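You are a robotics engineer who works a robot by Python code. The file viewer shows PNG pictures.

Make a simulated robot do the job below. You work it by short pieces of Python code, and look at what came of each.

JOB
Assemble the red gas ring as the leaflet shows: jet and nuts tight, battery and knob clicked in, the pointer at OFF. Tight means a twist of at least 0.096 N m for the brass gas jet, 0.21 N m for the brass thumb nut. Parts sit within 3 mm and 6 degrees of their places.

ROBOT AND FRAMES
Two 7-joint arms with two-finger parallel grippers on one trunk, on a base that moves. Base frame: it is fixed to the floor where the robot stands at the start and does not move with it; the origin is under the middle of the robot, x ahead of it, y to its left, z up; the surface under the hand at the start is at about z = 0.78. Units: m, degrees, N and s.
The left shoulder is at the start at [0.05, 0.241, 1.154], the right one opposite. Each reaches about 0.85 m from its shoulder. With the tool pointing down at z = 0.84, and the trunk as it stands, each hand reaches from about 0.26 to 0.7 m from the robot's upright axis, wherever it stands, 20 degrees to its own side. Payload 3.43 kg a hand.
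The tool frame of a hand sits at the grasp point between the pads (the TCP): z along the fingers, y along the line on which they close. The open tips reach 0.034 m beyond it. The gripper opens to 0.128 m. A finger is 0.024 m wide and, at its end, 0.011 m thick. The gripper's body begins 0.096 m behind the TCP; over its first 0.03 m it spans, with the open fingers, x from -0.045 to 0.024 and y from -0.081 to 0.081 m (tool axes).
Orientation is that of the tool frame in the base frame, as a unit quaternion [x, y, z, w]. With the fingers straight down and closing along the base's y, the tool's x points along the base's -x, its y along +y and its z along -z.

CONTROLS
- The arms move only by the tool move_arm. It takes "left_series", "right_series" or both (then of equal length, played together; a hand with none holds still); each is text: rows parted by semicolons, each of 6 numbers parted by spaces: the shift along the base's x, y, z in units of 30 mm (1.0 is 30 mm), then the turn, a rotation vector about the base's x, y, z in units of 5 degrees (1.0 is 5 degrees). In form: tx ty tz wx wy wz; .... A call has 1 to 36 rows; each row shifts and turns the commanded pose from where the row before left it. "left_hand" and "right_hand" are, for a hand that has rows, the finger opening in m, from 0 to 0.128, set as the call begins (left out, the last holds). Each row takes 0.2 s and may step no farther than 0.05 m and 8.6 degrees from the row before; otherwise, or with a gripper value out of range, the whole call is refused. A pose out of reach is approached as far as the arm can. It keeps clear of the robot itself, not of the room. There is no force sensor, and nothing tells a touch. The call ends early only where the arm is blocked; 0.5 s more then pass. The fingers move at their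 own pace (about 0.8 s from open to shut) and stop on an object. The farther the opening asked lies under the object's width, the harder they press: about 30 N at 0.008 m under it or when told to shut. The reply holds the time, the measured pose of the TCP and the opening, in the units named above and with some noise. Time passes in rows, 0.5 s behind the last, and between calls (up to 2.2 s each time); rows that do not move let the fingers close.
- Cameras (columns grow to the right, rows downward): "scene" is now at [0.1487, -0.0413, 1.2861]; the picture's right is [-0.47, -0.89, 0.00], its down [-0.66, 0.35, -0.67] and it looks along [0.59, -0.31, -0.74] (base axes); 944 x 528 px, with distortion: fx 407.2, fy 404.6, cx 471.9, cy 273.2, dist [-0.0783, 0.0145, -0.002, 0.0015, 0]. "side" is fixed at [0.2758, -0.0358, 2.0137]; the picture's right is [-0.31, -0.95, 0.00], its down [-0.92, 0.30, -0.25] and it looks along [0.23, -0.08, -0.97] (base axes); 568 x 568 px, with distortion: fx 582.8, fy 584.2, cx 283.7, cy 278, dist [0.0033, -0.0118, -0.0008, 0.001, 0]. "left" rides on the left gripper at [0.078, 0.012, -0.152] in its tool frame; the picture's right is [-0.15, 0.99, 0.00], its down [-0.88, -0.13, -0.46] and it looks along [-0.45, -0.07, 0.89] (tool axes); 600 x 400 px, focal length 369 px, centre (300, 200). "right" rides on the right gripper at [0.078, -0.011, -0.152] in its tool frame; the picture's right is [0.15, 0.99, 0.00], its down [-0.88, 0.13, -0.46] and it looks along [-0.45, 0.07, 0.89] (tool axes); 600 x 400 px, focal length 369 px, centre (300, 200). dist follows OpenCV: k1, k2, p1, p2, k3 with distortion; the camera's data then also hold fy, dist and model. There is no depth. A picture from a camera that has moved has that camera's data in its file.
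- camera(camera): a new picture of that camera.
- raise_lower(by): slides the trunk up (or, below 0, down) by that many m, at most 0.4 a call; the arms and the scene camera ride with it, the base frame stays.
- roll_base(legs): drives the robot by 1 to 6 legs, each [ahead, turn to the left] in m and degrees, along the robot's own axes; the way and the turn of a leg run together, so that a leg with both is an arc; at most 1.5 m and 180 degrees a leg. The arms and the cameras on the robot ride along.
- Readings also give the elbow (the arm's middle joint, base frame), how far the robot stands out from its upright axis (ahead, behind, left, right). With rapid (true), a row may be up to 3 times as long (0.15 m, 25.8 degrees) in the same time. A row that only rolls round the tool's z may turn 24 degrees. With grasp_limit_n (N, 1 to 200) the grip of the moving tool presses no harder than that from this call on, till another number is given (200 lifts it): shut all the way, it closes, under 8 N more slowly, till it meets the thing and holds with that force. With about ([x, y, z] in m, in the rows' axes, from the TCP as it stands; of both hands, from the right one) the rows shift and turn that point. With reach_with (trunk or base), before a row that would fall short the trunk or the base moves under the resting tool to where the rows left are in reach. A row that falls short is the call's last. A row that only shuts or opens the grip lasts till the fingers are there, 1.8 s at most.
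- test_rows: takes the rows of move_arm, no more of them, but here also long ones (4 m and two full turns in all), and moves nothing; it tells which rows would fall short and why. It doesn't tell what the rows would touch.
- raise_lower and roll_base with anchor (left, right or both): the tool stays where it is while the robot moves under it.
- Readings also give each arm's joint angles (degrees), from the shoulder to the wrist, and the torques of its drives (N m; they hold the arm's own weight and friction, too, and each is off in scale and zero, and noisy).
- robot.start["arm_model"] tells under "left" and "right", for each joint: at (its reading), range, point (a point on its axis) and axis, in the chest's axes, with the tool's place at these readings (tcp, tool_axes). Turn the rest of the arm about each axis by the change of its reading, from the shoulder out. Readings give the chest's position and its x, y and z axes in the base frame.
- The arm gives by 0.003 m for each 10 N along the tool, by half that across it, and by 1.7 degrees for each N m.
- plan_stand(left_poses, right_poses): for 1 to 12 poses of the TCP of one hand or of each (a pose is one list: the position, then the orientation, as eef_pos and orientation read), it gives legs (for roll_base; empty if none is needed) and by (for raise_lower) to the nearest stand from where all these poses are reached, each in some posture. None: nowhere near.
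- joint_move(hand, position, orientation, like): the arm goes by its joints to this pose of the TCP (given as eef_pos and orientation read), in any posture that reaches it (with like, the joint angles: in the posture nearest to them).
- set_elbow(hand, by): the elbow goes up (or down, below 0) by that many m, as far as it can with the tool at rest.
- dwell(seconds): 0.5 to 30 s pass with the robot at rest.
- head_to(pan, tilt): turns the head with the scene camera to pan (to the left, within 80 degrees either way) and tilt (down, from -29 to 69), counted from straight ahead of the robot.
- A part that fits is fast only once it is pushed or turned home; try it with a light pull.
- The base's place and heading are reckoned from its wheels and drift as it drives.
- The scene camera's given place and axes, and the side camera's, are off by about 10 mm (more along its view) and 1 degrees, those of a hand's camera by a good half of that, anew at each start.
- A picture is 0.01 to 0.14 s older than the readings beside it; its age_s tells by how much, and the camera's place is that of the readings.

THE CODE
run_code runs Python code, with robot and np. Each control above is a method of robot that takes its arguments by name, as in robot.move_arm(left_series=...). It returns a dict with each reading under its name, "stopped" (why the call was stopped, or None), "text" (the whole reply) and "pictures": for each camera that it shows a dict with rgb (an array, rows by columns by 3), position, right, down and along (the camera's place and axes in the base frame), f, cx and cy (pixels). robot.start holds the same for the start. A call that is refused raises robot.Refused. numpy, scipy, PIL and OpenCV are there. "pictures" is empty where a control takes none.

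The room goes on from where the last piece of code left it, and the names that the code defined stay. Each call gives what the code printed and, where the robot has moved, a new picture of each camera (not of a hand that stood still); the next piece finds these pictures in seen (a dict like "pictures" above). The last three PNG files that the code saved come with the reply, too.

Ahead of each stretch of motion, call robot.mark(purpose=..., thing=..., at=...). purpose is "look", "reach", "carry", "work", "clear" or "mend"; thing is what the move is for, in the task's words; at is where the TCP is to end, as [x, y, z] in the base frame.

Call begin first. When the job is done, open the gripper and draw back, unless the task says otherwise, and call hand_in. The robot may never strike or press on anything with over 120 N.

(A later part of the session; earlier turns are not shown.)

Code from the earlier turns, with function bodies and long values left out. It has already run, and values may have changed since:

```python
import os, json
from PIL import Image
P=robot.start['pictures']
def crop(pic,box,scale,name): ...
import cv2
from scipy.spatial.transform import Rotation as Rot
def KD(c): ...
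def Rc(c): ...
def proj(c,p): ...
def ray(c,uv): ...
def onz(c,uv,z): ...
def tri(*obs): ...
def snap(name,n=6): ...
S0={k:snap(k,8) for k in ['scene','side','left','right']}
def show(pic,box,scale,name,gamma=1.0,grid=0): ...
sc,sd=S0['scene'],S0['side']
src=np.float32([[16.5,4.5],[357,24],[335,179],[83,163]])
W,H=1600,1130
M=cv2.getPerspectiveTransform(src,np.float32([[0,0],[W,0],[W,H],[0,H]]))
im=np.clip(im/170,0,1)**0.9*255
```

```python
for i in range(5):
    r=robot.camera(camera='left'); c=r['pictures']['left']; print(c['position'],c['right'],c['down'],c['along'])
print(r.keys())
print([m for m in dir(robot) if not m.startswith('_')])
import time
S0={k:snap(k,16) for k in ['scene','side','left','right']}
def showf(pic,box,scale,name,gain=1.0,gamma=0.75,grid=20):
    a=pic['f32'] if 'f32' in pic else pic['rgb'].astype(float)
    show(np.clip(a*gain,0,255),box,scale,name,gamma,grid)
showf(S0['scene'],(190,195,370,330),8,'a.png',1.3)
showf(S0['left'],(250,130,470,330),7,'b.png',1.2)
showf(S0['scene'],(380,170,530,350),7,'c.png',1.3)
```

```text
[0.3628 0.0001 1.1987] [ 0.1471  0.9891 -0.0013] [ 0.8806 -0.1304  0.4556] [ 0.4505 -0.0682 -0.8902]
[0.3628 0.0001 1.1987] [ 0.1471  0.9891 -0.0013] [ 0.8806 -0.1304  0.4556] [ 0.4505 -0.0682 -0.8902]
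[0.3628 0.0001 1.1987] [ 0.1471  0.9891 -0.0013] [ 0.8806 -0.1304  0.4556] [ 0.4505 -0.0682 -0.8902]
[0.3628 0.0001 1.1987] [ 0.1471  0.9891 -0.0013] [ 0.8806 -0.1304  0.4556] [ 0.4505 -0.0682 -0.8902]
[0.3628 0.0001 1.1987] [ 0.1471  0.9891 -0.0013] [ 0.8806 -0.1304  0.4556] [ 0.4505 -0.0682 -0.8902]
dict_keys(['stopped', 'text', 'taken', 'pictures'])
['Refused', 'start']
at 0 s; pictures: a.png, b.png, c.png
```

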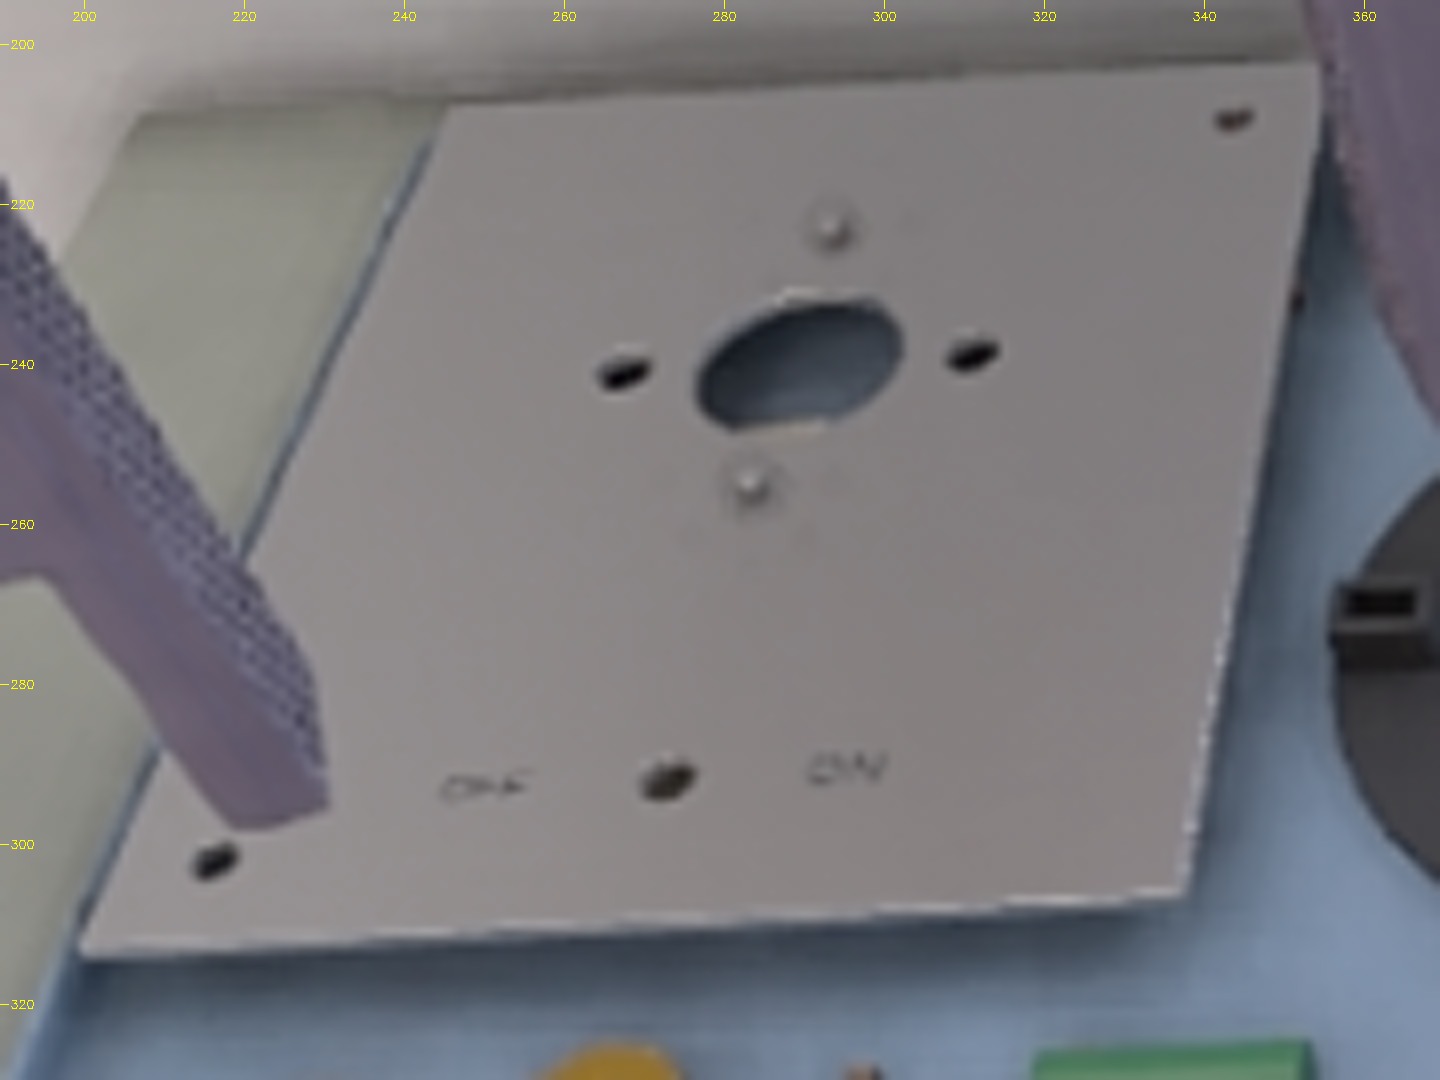

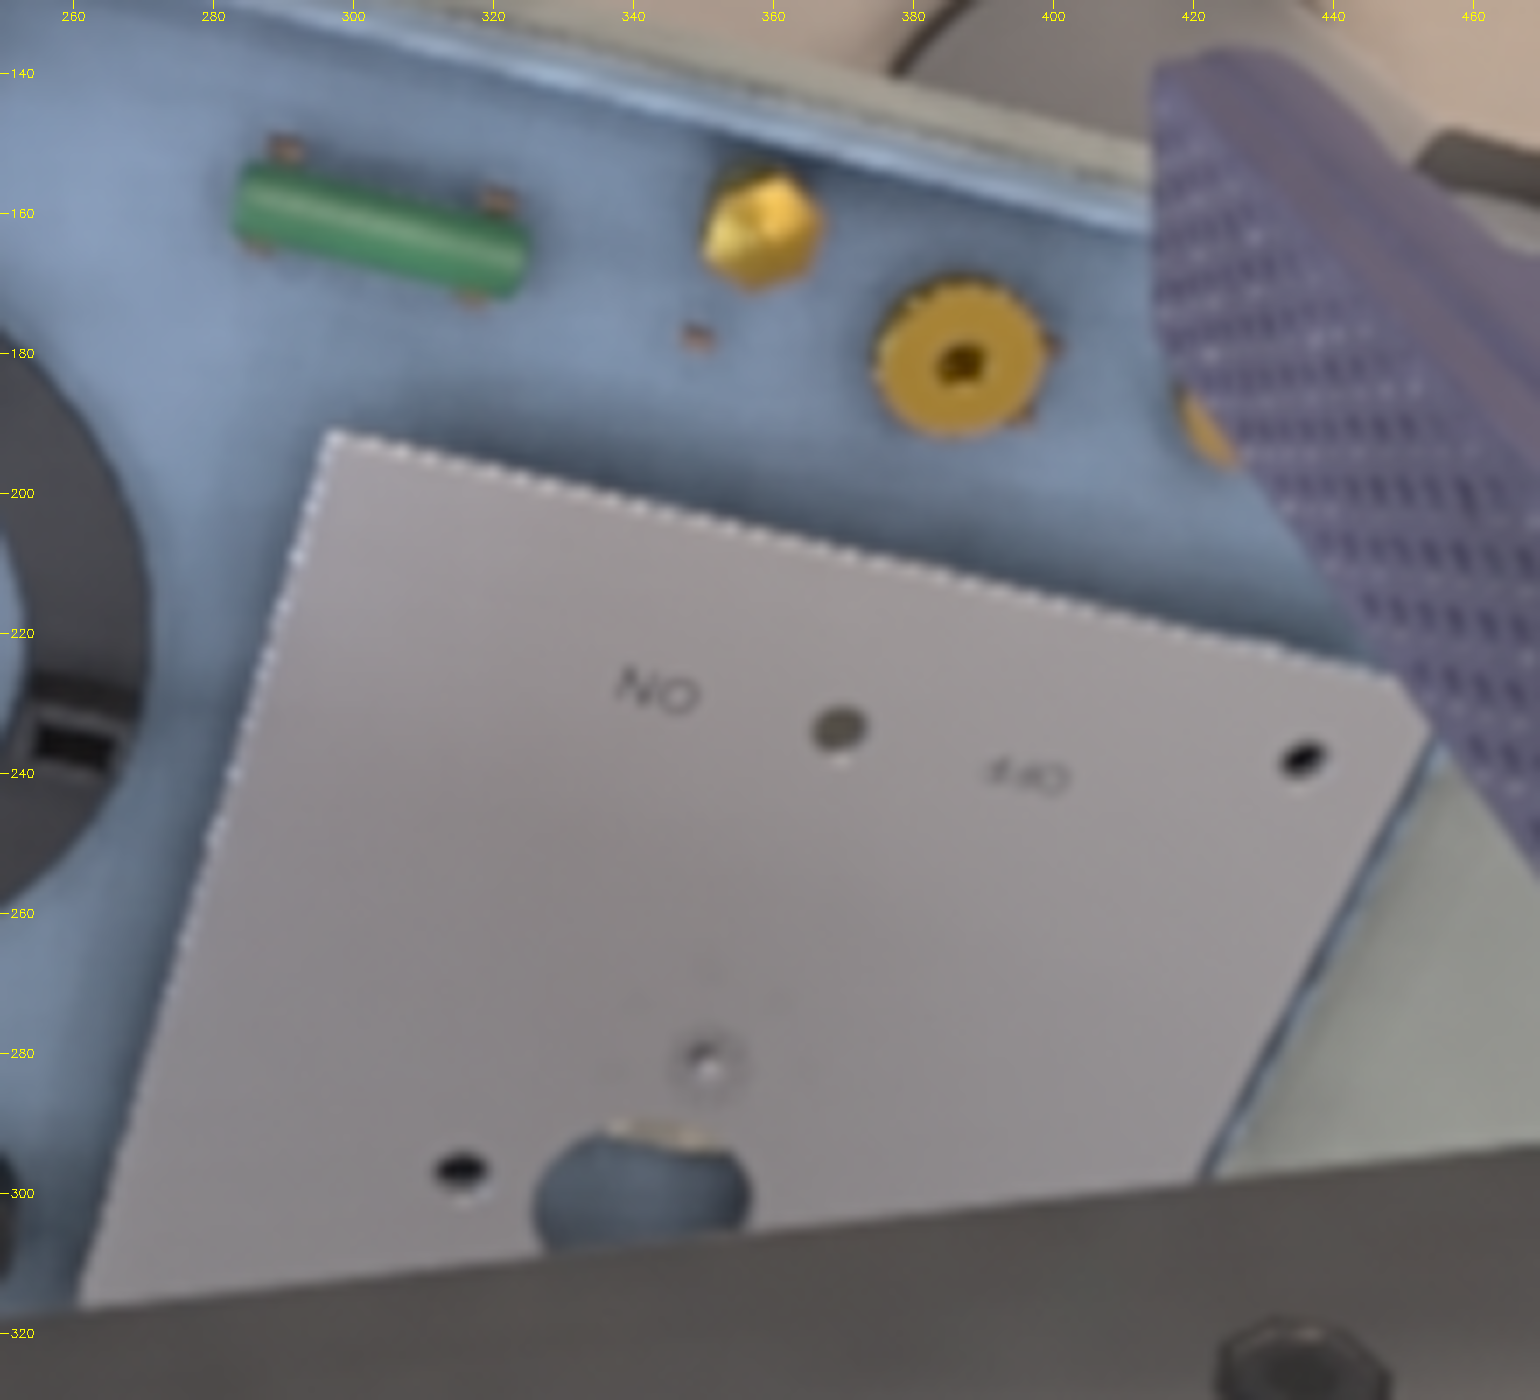

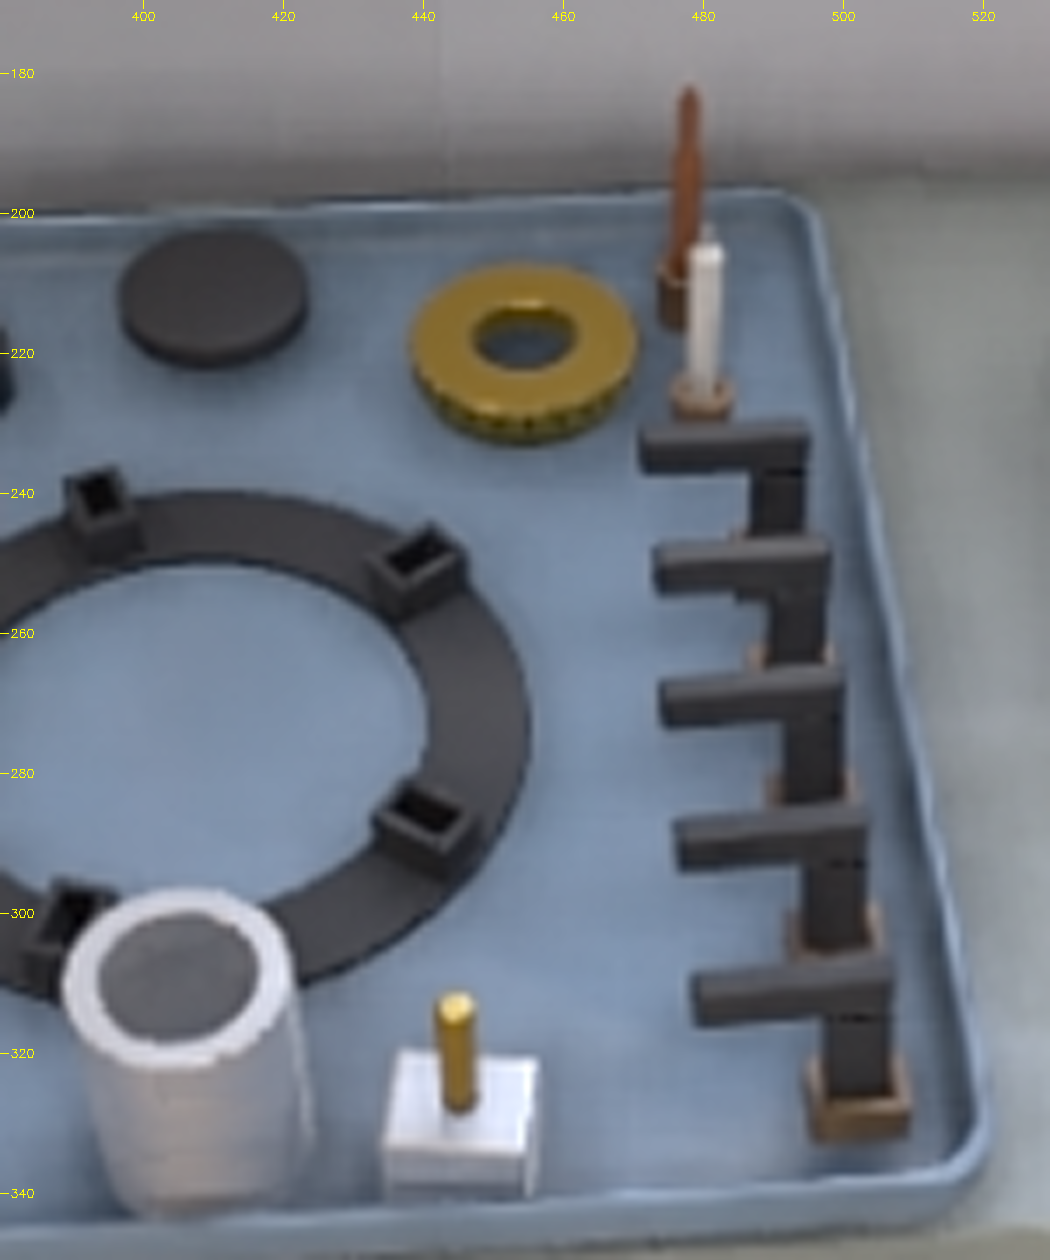

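```python
showf(S0['side'],(390,205,530,350),9,'a.png',1.3,0.75,10)
showf(S0['right'],(170,60,440,330),5,'b.png',1.0,0.8,10)
showf(S0['left'],(55,70,290,330),5,'c.png',1.1,0.8,10)
sd=S0['side']
for n,uv,z in [('wheelL',(240,483),0.15),('wheelR',(335,450),0.15),('bottle c',(466,378),0.4),('bottle near',(455,418),0.35),('bottle left',(419,378),0.35),('bin',(66,275),0.35),('tabFL',(92,328),0.78),('tabFR',(530,356),0.78),('tabBR',(529,196),0.78),('tabBL',(113,174),0.78),('head',(345,490),1.35),('chest',(260,535),1.2)]:
    print(n,onz(sd,uv,z))
```

```text
wheelL [0.1573 0.1425 0.15  ]
wheelR [ 0.1586 -0.163   0.15  ]
bottle c [ 0.2415 -0.549   0.4   ]
bottle near [ 0.1484 -0.494   0.35  ]
bottle left [ 0.2815 -0.439   0.35  ]
bin [0.8838 0.4416 0.35  ]
tabFL [0.5951 0.2914 0.78  ]
tabFR [ 0.2502 -0.574   0.78  ]
tabBR [ 0.5818 -0.7188  0.78  ]
tabBL [0.9262 0.1627 0.78  ]
head [ 0.1918 -0.0777  1.35  ]
chest [0.155  0.0361 1.2   ]
at 0 s; pictures: a.png, b.png, c.png
```

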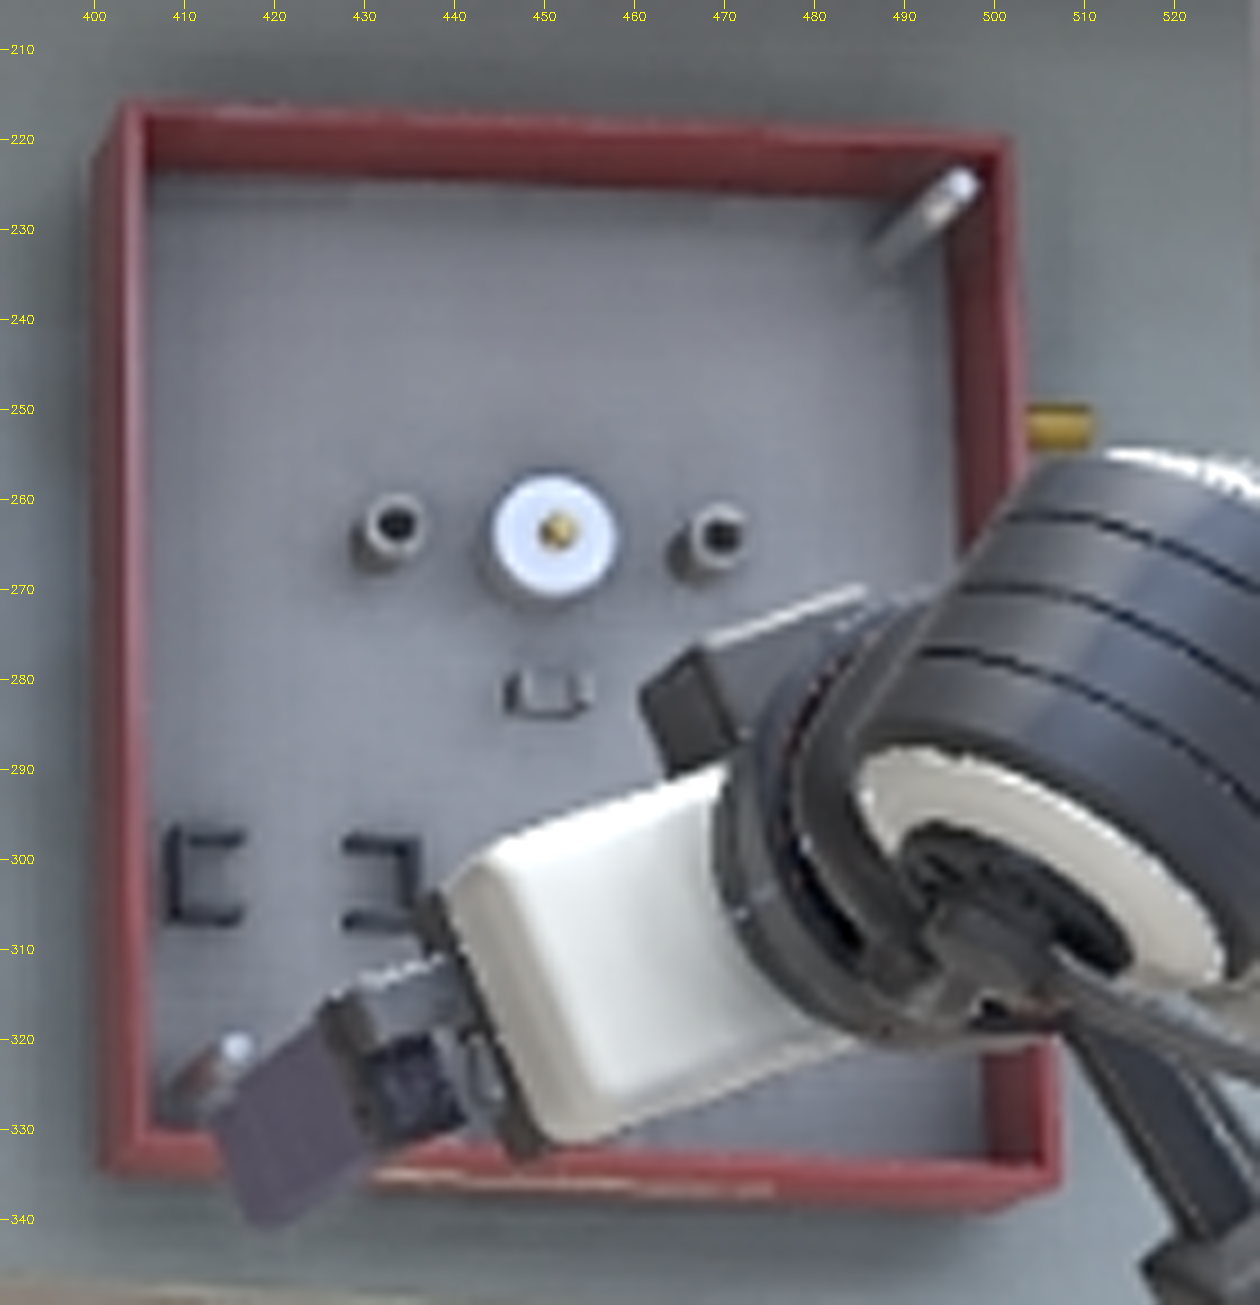

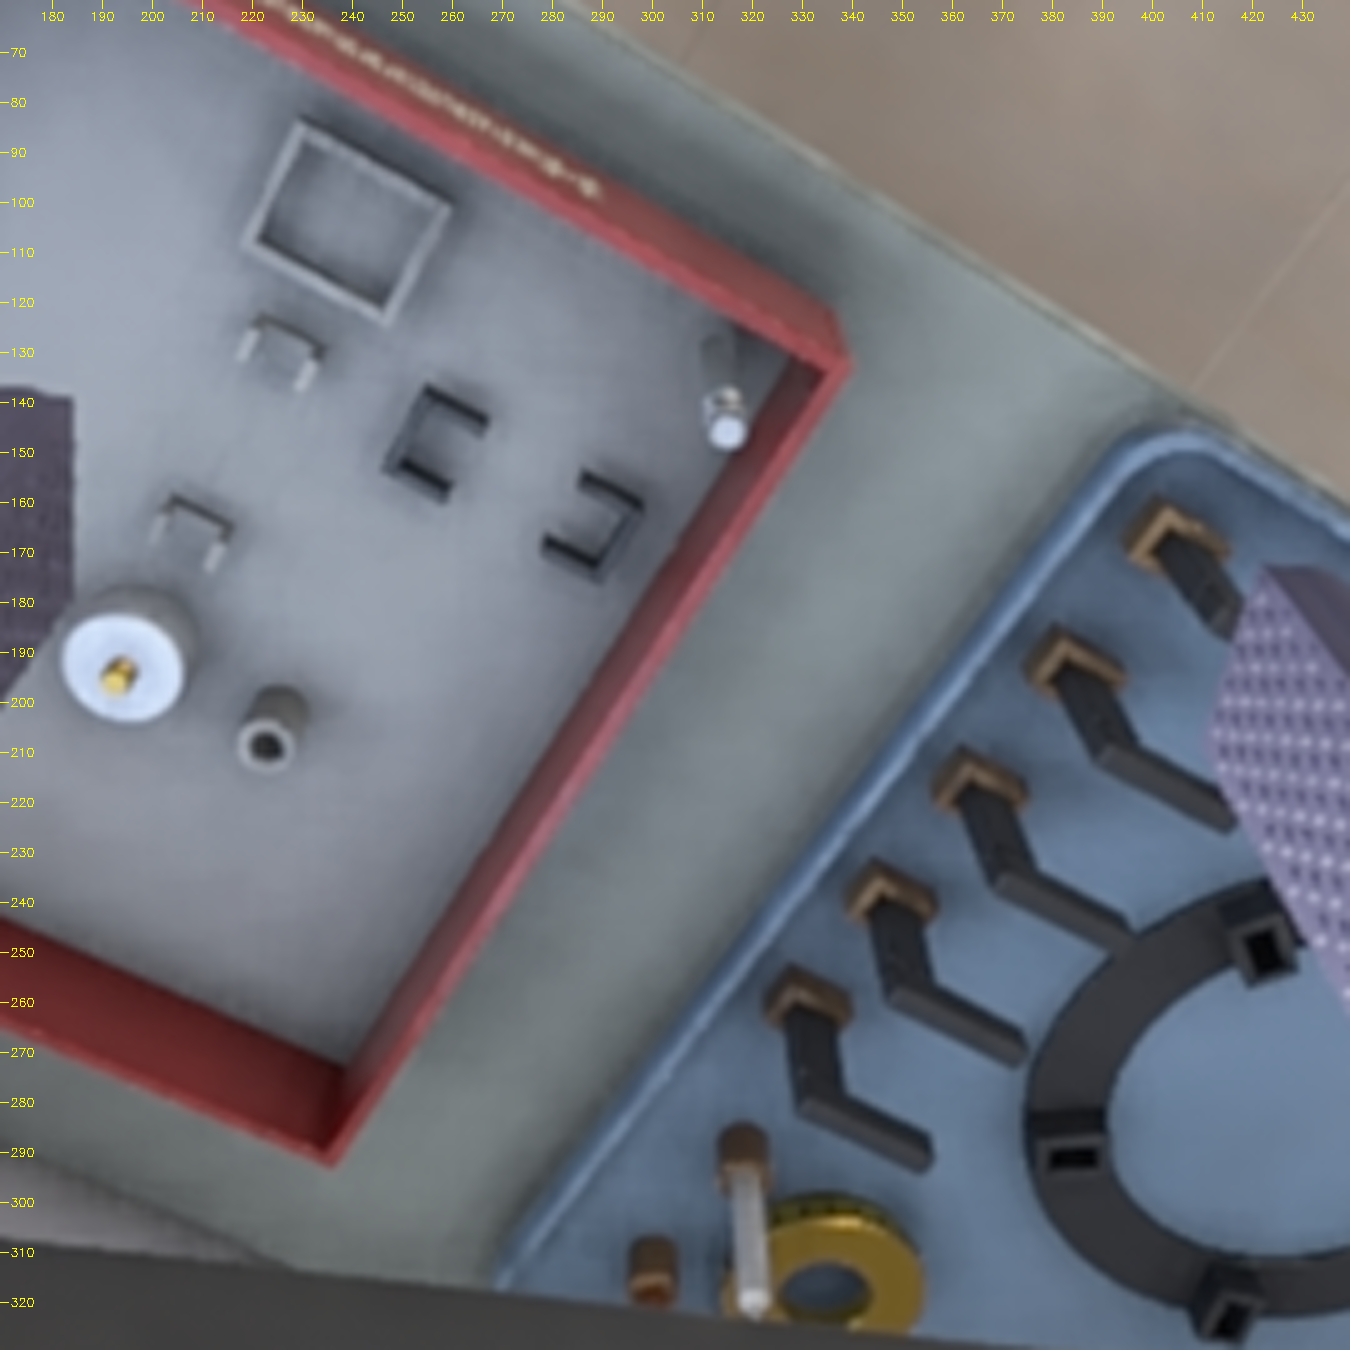

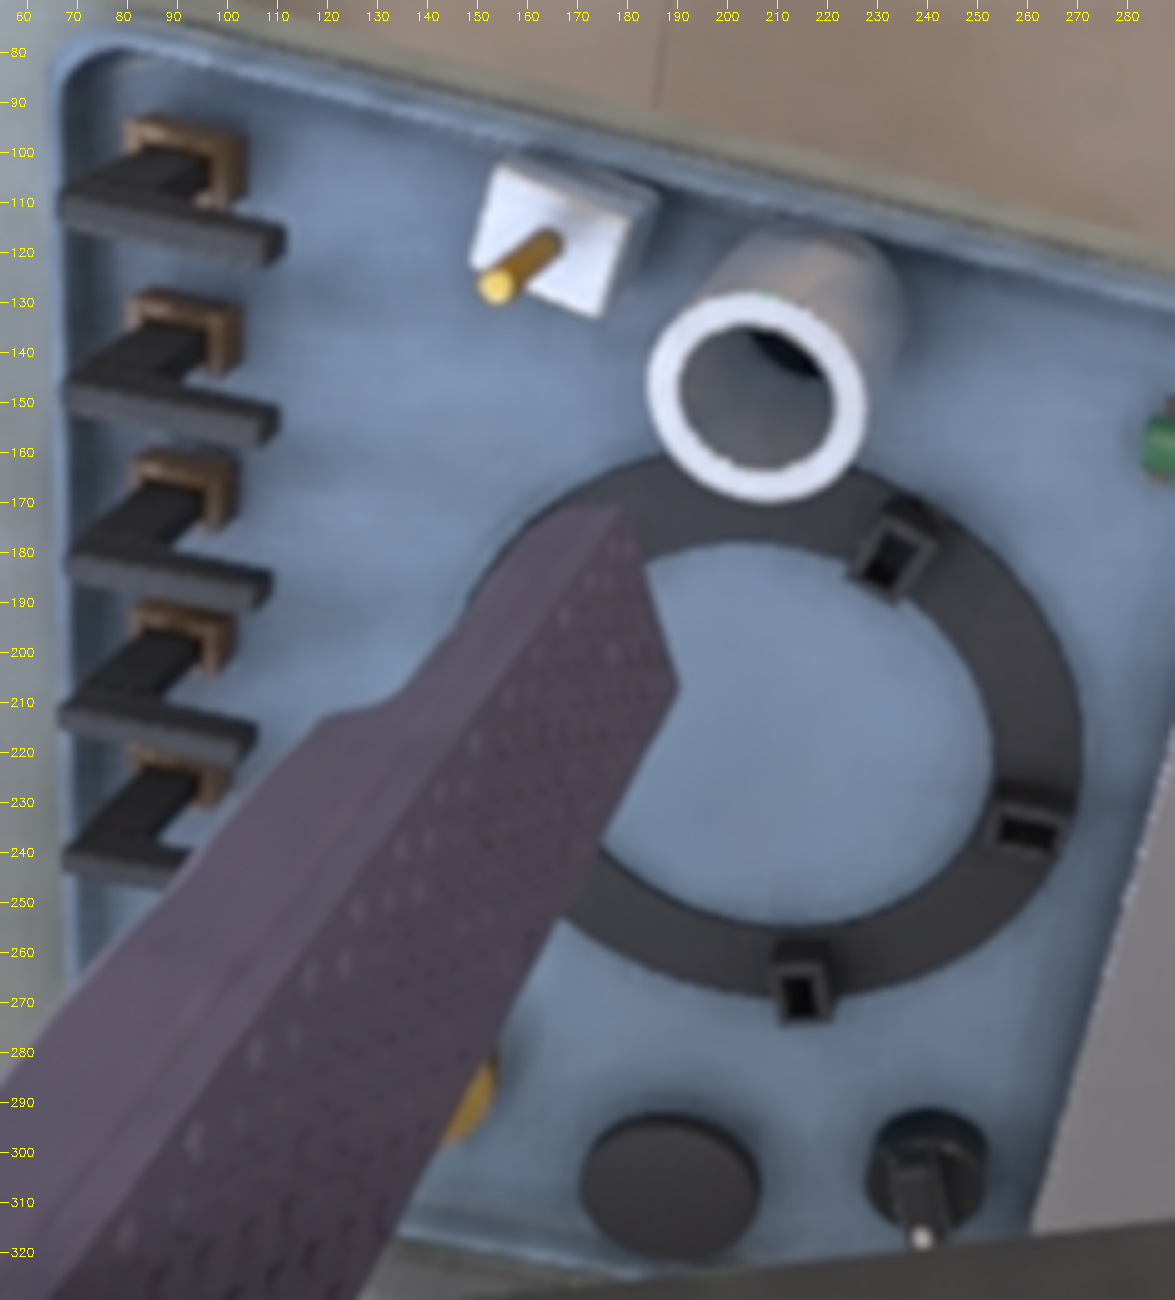

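```python
from scipy.optimize import least_squares
def Z(x0,y0,s): return lambda X,Y:(x0+X/s-0.5,y0+Y/s-0.5)
VIEWS={}; OBS=[]   # OBS: (view, point, uv, sigma)
def addview(name,cam,pic,stand=0): VIEWS[name]=dict(cam=cam,pic=pic,stand=stand)
for k in S0: addview(k+'0',k,S0[k])
def ob(v,z,sig=0.5,**pts):
    global OBS
    for n,XY in pts.items():
        OBS=[o for o in OBS if not(o[0]==v and o[1]==n)]
        OBS.append((v,n,np.array(z(*XY) if z else XY,float),sig))
ob('scene0',Z(190,195,8),pBR=(1233,118),pFL=(215,861),pSp=(668,781),pL=(624,372),pR=(972,354),cFL=(78,955),cFR=(1187,892),cBL=(448,105))
ob('left0',Z(250,130,7),pFL=(1303,759),pSp=(839,728),pR=(460,1170),cFR=(329,430),nut2=(961,363))
ob('side0',Z(130,175,6),pBR=(652,139),pFL=(122,666),pSp=(366,640),pL=(296,318),pR=(504,331),cBL=(144,60),cBR=(711,94),cFL=(61,718),nut1=(200,855),
   s1=(900,391),s2=(1110,471),s3=(1098,694),s5=(753,556),vtop=(1104,913),ign=(1340,297),cap=(986,182),burn=(1206,264),knobtip=(780,185))
ob('scene0',Z(170,170,4),nut1=(229,677),nut2=(379,653),s5=(770,402),s4=(882,520))
ob('scene0',Z(380,170,7),s1=(98,492),s2=(418,560),s3=(425,808),vtop=(456,1007),tube=(178,977),ign=(706,253),cap=(213,291),burn=(525,337))
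ob('left0',Z(55,70,5),vtop=(496,286),tube=(757,397),s4=(890,561),s5=(1027,831),s1=(800,997),cap=(669,1188),knobtip=(922,1238))
ob('right0',Z(170,60,5),sockL=(266,745),stud=(116,682),boss=(123,668),postF=(727,432),s3=(1267,950),s2=(1073,1157),s1=(1232,1320),ign=(755,1301),bBL=(331,1167),bFL=(852,363))
ob('right0',Z(60,0,3),bFR=(262,66))
ob('side0',Z(390,205,9),sockL=(397,524),sockR=(721,536),stud=(562,528),boss=(555,536),postF=(236,1048),postB=(961,185),bBL=(125,102),bBR=(1013,138),bFL=(128,1165),bFR=(1061,1190))
ob('scene0',Z(520,170,6),sockL=(404,425),sockR=(658,409),stud=(534,410),boss=(529,430),postF=(408,712),postB=(746,141),bBL=(110,182),bBR=(767,148),bFL=(331,836),bFR=(1146,767))
CAMS=['scene','side','left','right']
CAL={k:np.zeros(6) for k in CAMS}
def corr(pic,d,st=None):
    c={k:v for k,v in pic.items()}; R=Rc(pic)
    pos=pic['position']+R.T@d[:3]; R2=Rot.from_rotvec(d[3:]).as_matrix()@R
    if st is not None:
        Q=Rot.from_rotvec([0,0,st[2]]).as_matrix(); pos=Q@pos+np.array([st[0],st[1],0]); R2=R2@Q.T
    c['position']=pos; c['right'],c['down'],c['along']=R2
    return c
PTS={}
def fproj(c,P):
    q=(P-c['position'])@np.array([c['right'],c['down'],c['along']]).T
    x=q[:,0]/q[:,2];y=q[:,1]/q[:,2]
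    if 'dist' in c:
        k1,k2,p1,p2,k3=c['dist']; r2=x*x+y*y; s=1+k1*r2+k2*r2*r2+k3*r2**3
        x,y=x*s+2*p1*x*y+p2*(r2+2*x*x),y*s+p1*(r2+2*y*y)+2*p2*x*y
    return np.c_[c['f']*x+c['cx'],c.get('fy',c['f'])*y+c['cy']]
def BA0(extra=None,pp=0.0):
    names=sorted({o[1] for o in OBS if sum(q[1]==o[1] for q in OBS)>1})
    obs=[o for o in OBS if o[1] in names]
    X0=np.array([tri(*[(corr(VIEWS[o[0]]['pic'],CAL[VIEWS[o[0]]['cam']]),o[2]) for o in obs if o[1]==n])[0] for n in names])
    sig={'scene':[.007,.007,.012]+[np.radians(.7)]*3,'side':[.007,.007,.012]+[np.radians(.7)]*3,'left':[.004,.004,.006]+[np.radians(.4)]*3,'right':[.004,.004,.006]+[np.radians(.4)]*3}
    def res(x):
        cal={k:x[6*i:6*i+6] for i,k in enumerate(CAMS)}; X=x[24:].reshape(-1,3); r=[]
        for v in VIEWS:
            oo=[o for o in obs if o[0]==v]
            if not oo: continue
            c=corr(VIEWS[v]['pic'],cal[VIEWS[v]['cam']])
            r.append(((fproj(c,X[[names.index(o[1]) for o in oo]])+pp-np.array([o[2] for o in oo]))/np.array([o[3] for o in oo])[:,None]).ravel())
        for k in CAMS: r.append(cal[k]/sig[k])
        if extra: r.append(extra(dict(zip(names,X))))
        return np.concatenate(r)
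    s=least_squares(res,np.r_[np.concatenate([CAL[k] for k in CAMS]),X0.ravel()],loss='soft_l1',x_scale=0.01)
    for i,k in enumerate(CAMS): CAL[k]=s.x[6*i:6*i+6]
    PTS.update(dict(zip(names,s.x[24:].reshape(-1,3))))
    print('cost',s.cost,len(s.fun))
    return names,obs
def ex(P):
    e=[(P[a][2]-P['bBL'][2])/.001 for a in ['bBR','bFL','bFR']]+[(P[a][2]-P['s1'][2])/.001 for a in ['s2','s3','s4','s5']]+[(P['postF'][2]-P['postB'][2])/.001]
    return np.array(e)
names,obs=BA0(ex)
for k in CAMS: print(k,CAL[k][:3]*1000,np.degrees(CAL[k][3:]))
for n in names: print(n,PTS[n],[ (o[0],np.round(fproj(corr(VIEWS[o[0]]['pic'],CAL[VIEWS[o[0]]['cam']]),PTS[n][None])[0]-o[2],1).tolist()) for o in obs if o[1]==n])
```

```text
cost 15.202874800163707 192
scene [-2.9874  9.4126 -6.4193] [ 0.0609 -0.4501  0.5879]
side [-0.2144 -1.3372 12.0418] [-0.071  -0.2245 -0.9607]
left [ 0.0328  0.4164 -0.6305] [ 0.1903 -0.4295  0.1704]
right [-1.6327  0.5784 -2.3748] [ 0.1655 -0.0097 -0.1007]
bBL [ 0.6089 -0.4214  0.8255] [('right0', [0.3, 0.1]), ('side0', [0.1, -0.1]), ('scene0', [0.3, -0.1])]
bBR [ 0.5312 -0.617   0.8258] [('side0', [0.3, -0.0]), ('scene0', [-0.3, 0.2])]
bFL [ 0.3758 -0.3278  0.8256] [('right0', [0.2, 0.1]), ('side0', [-0.0, -1.7]), ('scene0', [0.3, 0.3])]
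bFR [ 0.2988 -0.523   0.8256] [('right0', [-0.0, 0.0]), ('side0', [-0.1, -0.1]), ('scene0', [0.0, 0.1])]
boss [ 0.4802 -0.4831  0.8043] [('right0', [-0.1, -0.2]), ('side0', [-0.1, 0.1]), ('scene0', [-0.1, -0.2])]
burn [ 0.6633 -0.2775  0.7964] [('side0', [0.1, 0.0]), ('scene0', [-0.1, 0.0])]
cBL [0.8636 0.0666 0.8037] [('scene0', [-0.0, 0.0]), ('side0', [0.1, -0.0])]
cFL [0.6351 0.1636 0.8   ] [('scene0', [0.1, -0.1]), ('side0', [-0.2, 0.1])]
cFR [ 0.5539 -0.0301  0.8012] [('scene0', [-0.3, 0.2]), ('left0', [-0.3, 0.1])]
cap [ 0.7199 -0.2124  0.7947] [('side0', [0.1, 0.1]), ('scene0', [0.2, 0.0]), ('left0', [0.2, 0.2])]
ign [ 0.6214 -0.3076  0.8441] [('side0', [-0.2, 0.0]), ('scene0', [0.0, -0.2]), ('right0', [-0.0, -0.2])]
knobtip [ 0.7395 -0.1403  0.8051] [('side0', [0.4, 0.0]), ('left0', [0.2, 0.1])]
nut1 [0.5734 0.1312 0.7951] [('side0', [-0.1, 0.1]), ('scene0', [0.1, -0.0])]
nut2 [0.5597 0.0793 0.7951] [('left0', [0.2, -0.0]), ('scene0', [0.2, -0.1])]
pBR [ 0.7736 -0.1009  0.8018] [('scene0', [0.0, -0.0]), ('side0', [-0.0, 0.0])]
pFL [0.646  0.1373 0.8011] [('scene0', [-0.1, 0.1]), ('left0', [-0.1, 0.1]), ('side0', [0.1, 0.0])]
pL [0.7499 0.0425 0.8018] [('scene0', [0.1, -0.0]), ('side0', [-0.1, 0.0])]
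pR [ 0.7206 -0.0276  0.8014] [('scene0', [0.0, 0.0]), ('left0', [0.1, 0.0]), ('side0', [0.1, -0.0])]
pSp [0.6271 0.0534 0.8007] [('scene0', [0.0, -0.0]), ('left0', [-0.0, -0.0]), ('side0', [-0.1, 0.0])]
postB [ 0.5204 -0.59    0.8456] [('side0', [-0.1, 0.1]), ('scene0', [0.1, -0.2])]
postF [ 0.3875 -0.3535  0.8459] [('right0', [-0.2, -0.1]), ('side0', [-0.3, 0.1]), ('scene0', [-0.1, -0.1])]
s1 [ 0.6544 -0.1562  0.7987] [('side0', [-0.0, -0.5]), ('scene0', [0.2, 0.3]), ('left0', [0.1, -0.4]), ('right0', [-0.1, 0.2])]
s2 [ 0.6    -0.2179  0.7981] [('side0', [0.2, 0.1]), ('scene0', [-0.1, -0.8]), ('right0', [0.2, -0.2])]
s3 [ 0.5241 -0.1852  0.799 ] [('side0', [-0.1, 0.1]), ('scene0', [0.0, 0.2]), ('right0', [-0.2, 0.2])]
s4 [ 0.5323 -0.1042  0.7987] [('scene0', [-0.6, 0.5]), ('left0', [-0.5, 0.2])]
s5 [ 0.6117 -0.0859  0.7985] [('side0', [-0.1, 0.2]), ('scene0', [0.0, -0.2]), ('left0', [-0.0, 0.0])]
sockL [ 0.4943 -0.4475  0.8088] [('right0', [-0.1, 0.1]), ('side0', [-0.0, 0.1]), ('scene0', [0.0, 0.1])]
sockR [ 0.4666 -0.5189  0.8087] [('side0', [0.1, 0.1]), ('scene0', [-0.1, -0.0])]
stud [ 0.4803 -0.4828  0.8119] [('right0', [-0.0, -0.0]), ('side0', [-0.0, 0.0]), ('scene0', [-0.0, -0.0])]
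tube [ 0.4751 -0.1118  0.839 ] [('scene0', [-0.0, 0.0]), ('left0', [-0.0, 0.0])]
vtop [ 0.4452 -0.1575  0.8377] [('side0', [0.1, -0.3]), ('scene0', [-0.0, -0.2]), ('left0', [0.1, -0.3])]
at 0 s; pictures: none, as the robot has not moved
```

```python
sc=corr(S0['scene'],CAL['scene']); sd=corr(S0['side'],CAL['side'])
showf(S0['scene'],(80,0,500,120),3.5,'a.png',1.2,0.75,20)
showf(S0['side'],(240,90,420,210),7,'b.png',1.2,0.75,10)
showf(S0['side'],(0,0,180,200),6,'c.png',1.2,0.75,10)
TH=np.radians(-21.8); EV=np.array([np.cos(TH),np.sin(TH),0]); EL=np.array([-np.sin(TH),np.cos(TH),0]); EZ=np.array([0,0,1.])
def T(p): p=np.array(p); return np.stack([p@EV,p@EL,p[...,2]],-1)
def B(v,l,z): return v*EV+l*EL+z*EZ
for n in names: print(n,T(PTS[n]))
```

```text
bBL [ 0.7218 -0.1651  0.8255]
bBR [ 0.7223 -0.3756  0.8258]
bFL [ 0.4707 -0.1648  0.8256]
bFR [ 0.4716 -0.3746  0.8256]
boss [ 0.6253 -0.2702  0.8043]
burn [ 0.7189 -0.0114  0.7964]
cBL [0.7771 0.3825 0.8037]
cFL [0.529  0.3877 0.8   ]
cFR [0.5255 0.1778 0.8012]
cap [0.7473 0.0702 0.7947]
ign [ 0.6912 -0.0548  0.8441]
knobtip [0.7387 0.1444 0.8051]
nut1 [0.4837 0.3348 0.7951]
nut2 [0.4902 0.2815 0.7951]
pBR [0.7557 0.1936 0.8018]
pFL [0.5488 0.3674 0.8011]
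pL [0.6804 0.318  0.8018]
pR [0.6794 0.242  0.8014]
pSp [0.5624 0.2825 0.8007]
postB [ 0.7023 -0.3545  0.8456]
postF [ 0.4911 -0.1843  0.8459]
s1 [0.6656 0.098  0.7987]
s2 [0.638  0.0205 0.7981]
s3 [0.5554 0.0226 0.799 ]
s4 [0.5329 0.1009 0.7987]
s5 [0.5999 0.1475 0.7985]
sockL [ 0.6251 -0.2319  0.8088]
sockR [ 0.6259 -0.3085  0.8087]
stud [ 0.6252 -0.2699  0.8119]
tube [0.4827 0.0727 0.839 ]
vtop [0.4719 0.0191 0.8377]
at 0 s; pictures: a.png, b.png, c.png
```

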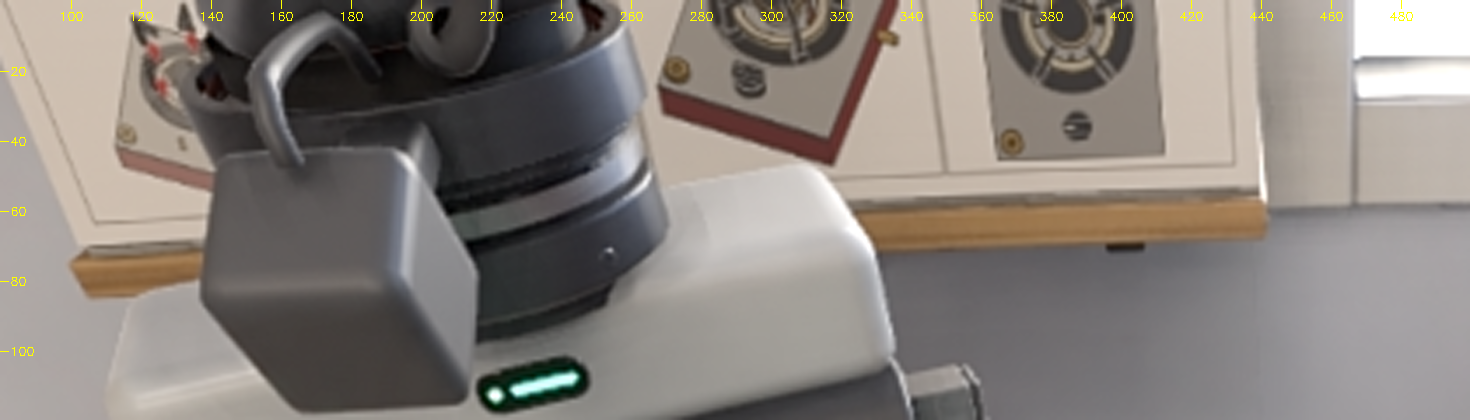

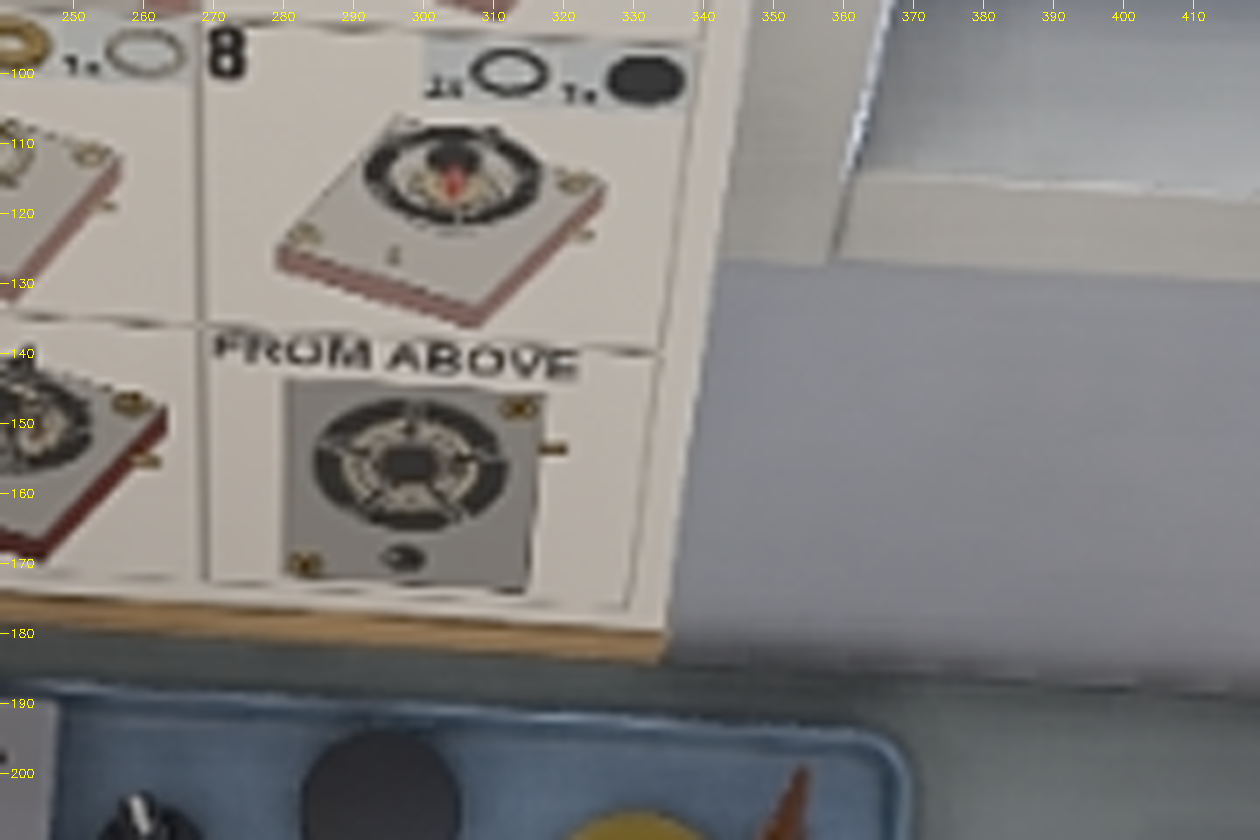

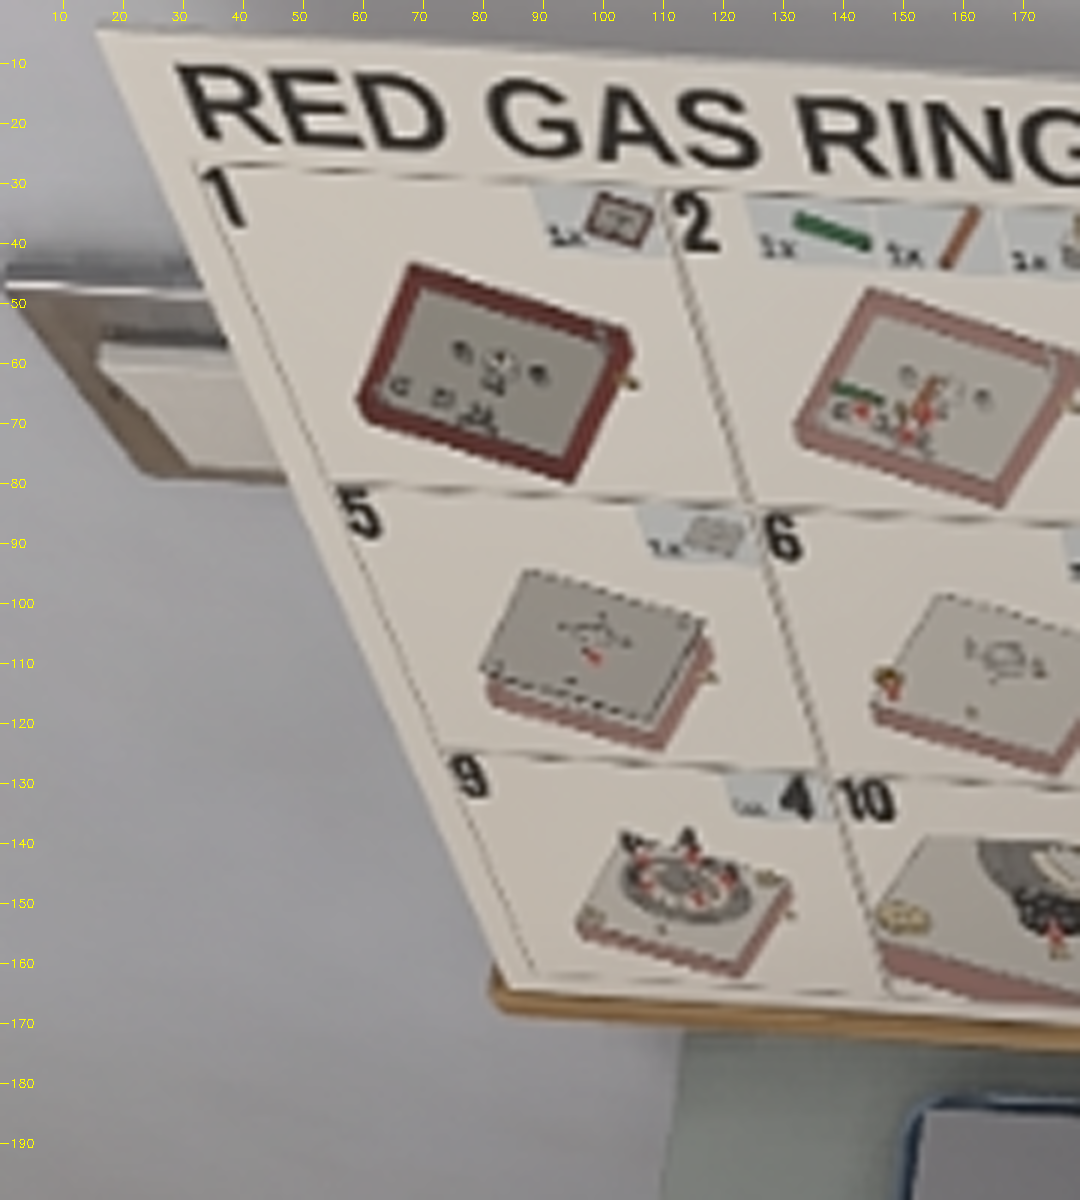

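```python
a=Z(80,0,3.5); b=Z(240,90,7); c=Z(0,0,6)
for n,p,q in [('nutFL fig',a(1011,142),b(304,563)),('knob fig',a(1077,125),b(403,558)),('frame corner',a(1233,163),b(627,606)),('rail R top',a(1266,200),b(667,640)),('rail R bot',a(1267,237),b(662,662)),('rail L top',a(70,260),c(489,992)),('rail L bot',a(90,297),c(503,1013)),('sill',a(1356,206),b(834,261)),('sill top',a(1356,100),b(853,172))]:
    p,e=tri((sc,p),(sd,q)); print(n,T(p),e)
for n,uv in [('tabFL',(92,328)),('tabFR',(530,356)),('tabBR',(529,196)),('tabBL',(113,171)),('back',(370,186))]: print(n,T(onz(sd,uv,0.78)))
for n,uv in [('tabFL',(126,365)),('tabFR',(746,328)),('tabBR',(660,190)),('tabBL',(207,208)),('back',(510,195))]: print(n,T(onz(sc,uv,0.78)))
```

```text
nutFL fig [0.6811 0.0904 1.1171] [array([-0.3,  0. ]), array([ 0.2, -0. ])]
knob fig [0.6814 0.0672 1.1217] [array([-0.3,  0. ]), array([ 0.2, -0. ])]
frame corner [0.6776 0.0141 1.1087] [array([-0.,  0.]), array([0., 0.])]
rail R top [0.6747 0.0034 1.0967] [array([-0.2,  0. ]), array([0.2, 0. ])]
rail R bot [0.6747 0.0035 1.0838] [array([-0.2,  0. ]), array([0.2, 0. ])]
rail L top [0.6839 0.4314 1.0968] [array([-0.7,  0.2]), array([ 0.4, -0.2])]
rail L bot [0.6836 0.4319 1.0836] [array([-0.6,  0.1]), array([ 0.4, -0.2])]
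sill [ 0.8036 -0.0406  1.0475] [array([-0.3,  0. ]), array([0.2, 0. ])]
sill top [ 0.8038 -0.0401  1.0914] [array([-0.5,  0. ]), array([0.4, 0. ])]
tabFL [0.4557 0.4857 0.78  ]
tabFR [ 0.4408 -0.4373  0.78  ]
tabBR [ 0.7991 -0.4548  0.78  ]
tabBL [0.8153 0.4841 0.78  ]
back [ 0.8065 -0.099   0.78  ]
tabFL [0.4586 0.4833 0.78  ]
tabFR [ 0.4401 -0.4415  0.78  ]
tabBR [ 0.7931 -0.4497  0.78  ]
tabBL [0.8156 0.4806 0.78  ]
back [ 0.7994 -0.1296  0.78  ]
at 0 s; pictures: none, as the robot has not moved
```

```python
AM=robot.start['arm_model']
def fk(hand,q,full=False):
    m=AM[hand]; R=np.eye(3); t=np.zeros(3); pts=[]; axs=[]
    for i in range(7):
        a=np.array(m['axis'][i]); a=a/np.linalg.norm(a); p=np.array(m['point'][i])
        pts.append(R@p+t); axs.append(R@a)
        Ri=Rot.from_rotvec(a*np.radians(q[i]-m['at'][i])).as_matrix()
        t=R@(p-Ri@p)+t; R=R@Ri
    P=R@np.array(m['tcp'])+t; O=R@np.array(m['tool_axes']).T
    return (P,O,np.array(pts),np.array(axs)) if full else (P,O)
def ik(hand,p,R,q0,iters=80):
    rg=np.array(AM[hand]['range']); q=np.array(q0,float); mid=rg.mean(1); hw=(rg[:,1]-rg[:,0])/2
    for it in range(iters):
        P,O,pts,ax=fk(hand,q,True)
        e=np.r_[p-P,Rot.from_matrix(R@O.T).as_rotvec()*0.3]
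        J=np.vstack([np.cross(ax,P-pts).T,ax.T*0.3])
        Ji=J.T@np.linalg.inv(J@J.T+1e-4*np.eye(6))
        g=-((q-mid)/hw)**5*0.15 if it<iters-12 else np.zeros(7)
        dq=Ji@e+(np.eye(7)-Ji@J)@g
        dq*=min(1,0.3/max(1e-9,np.abs(dq).max()))
        q=np.clip(q+np.degrees(dq),rg[:,0]+1,rg[:,1]-1)
    return q,np.linalg.norm(e),np.min(np.minimum(q-rg[:,0],rg[:,1]-q))
R_DOWN=np.array([[-1,0,0],[0,1,0],[0,0,-1.]])
def ori(yaw=0,lean=0,roll=0):
    # yaw: deg from the table's forward axis (left +); lean: fingers point forward (wrist back) about the closing axis
    return Rot.from_rotvec([0,0,TH+np.radians(yaw)]).as_matrix()@Rot.from_rotvec([0,-np.radians(lean),0]).as_matrix()@Rot.from_rotvec([np.radians(roll),0,0]).as_matrix()@R_DOWN
print(T(ori(0,25)[:,2]))
tasks=[('bat',.49,.19,.82,90,0),('bat-',.49,.19,.82,-90,0),('batP',.545,-.21,.825,90,0),('batP-',.545,-.21,.825,-90,0),('pipe',.70,.2,.82,0,28),('pipeP',.565,-.27,.825,0,28),('valve',.472,.019,.83,0,0),('valveP',.50,-.27,.83,0,0),('valveP+',.50,-.27,.92,0,0),('jet',.483,.245,.82,0,0),('jetP',.625,-.27,.84,0,0),('tc',.735,-.055,.85,0,15),
('nut1',.484,.335,.82,0,0),('nutF',.491,-.184,.86,0,0),('nutB',.702,-.3545,.86,0,0),('drip',.6,.28,.82,0,0),('plate',.61,.28,.836,90,0),('plate-',.61,.28,.836,-90,0),('plateP',.625,-.27,.86,90,0),('plateP-',.625,-.27,.86,-90,0),('knob',.73,.14,.82,0,28),('knobP',.508,-.27,.87,-90,28),('knobP2',.508,-.27,.87,90,28)]
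def evalstand(x,y,h,zc,hand='right',tasks=tasks,verbose=True):
    Q=Rot.from_rotvec([0,0,np.radians(h)]).as_matrix(); o=np.array([x,y,zc]); out=[]
    for n,v,l,z,yaw,lean in tasks:
        p=Q.T@(B(v,l,z)-o); R=Q.T@ori(yaw,lean); best=None
        for dq in (0,120,240):
            q0=np.array(AM[hand]['at']); q0[6]+=dq
            q,e,m=ik(hand,p,R,q0,50)
            sc_=m if e<1e-3 else -e*1000
            if best is None or sc_>best[0]: best=(sc_,q)
        out.append(best[0])
        if verbose: print(n,round(best[0]),np.round(best[1]))
    return np.round(out).astype(int)
evalstand(0.17,0,0,1.155)
for s in [(0.12,0,0,1.155),(0.17,0,0,1.22),(0.17,0,-10,1.155),(0.17,0,-10,1.22),(0.2,0,-20,1.2)]: print(s,evalstand(*s,verbose=False))
```

```text
[ 0.4226 -0.     -0.9063]
bat -216 [ -65.  146.   59.  115.  -89.   57. -149.]
bat- -216 [-65. 146.  59. 115. -89.  57.  31.]
batP 10 [  12.  105.  -43.  134. -101.   58.  152.]
batP- 10 [ -41.   66.   29.  134. -112.   92.  -39.]
pipe -255 [ -65.  146.   53.  100. -113.   63.  -60.]
pipeP 2 [ -16.   -1.   54.  142. -154.  104.  164.]
valve -18 [ -65.  146.   43.  138. -102.   53.  -57.]
valveP 6 [ -55.   48.   49.  138. -115.   98. -146.]
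valveP+ 3 [ -54.   54.   68.  141.  -97.  111. -140.]
jet -279 [-65. 146.  62. 110.  93. -58. 122.]
jetP 25 [ -37.   73.   32.  115. -105.   90. -143.]
tc 10 [ -56.  137.   28.  106.  -92.   45. -101.]
nut1 -379 [-65. 146.  65. 102.  96. -58. 122.]
nutF -32 [ -46.   65.   37.  143. -109.   98. -119.]
nutB 10 [ -26.   83.   22.   89.  -96.   86. -162.]
drip -310 [-65. 146.  59.  90. -76.  58. -81.]
plate -270 [-65. 146.  55.  88. -72.  56. 171.]
plate- -303 [-65. 146.  60.  88. -74.  60.   6.]
plateP 29 [  9. 108. -34. 115. -83.  61. 129.]
plateP- 21 [ -36.   72.   35.  115. -104.   94.  -53.]
knob -185 [ -65.  146.   48.   99. -114.   57.  -66.]
knobP -5 [ -44.   80.   26.  143. -119.  112.  -21.]
knobP2 20 [ 29. 127. -78. 122. -34.  41.  71.]
(0.12, 0, 0, 1.155) [-204 -227   19   19 -285    8  -18   13    7 -291   31    4 -394    5    6 -342 -320 -336   38   38 -221    9   26]
(0.17, 0, 0, 1.22) [-270 -270   16   16 -313    9 -102   11    5 -328   30   -5 -420    2   10 -355 -311 -344   32   32 -251    6   26]
(0.17, 0, -10, 1.155) [-261 -286   17   17 -348    6  -85   11    8 -349   24  -24 -449    3    6 -393 -353 -387   27   29 -283    7   25]
(0.17, 0, -10, 1.22) [-328 -335    7    9 -400   14 -154   17   10 -394   10  -99 -489    8    2 -433 -391 -424   16   15 -340    8   29]
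(0.2, 0, -20, 1.2) [-350 -374    5    6 -452   13 -183   17   11 -434    5 -151 -532    9  -15 -476 -429 -469   11   10 -390    6   29]
at 0 s; pictures: none, as the robot has not moved
```

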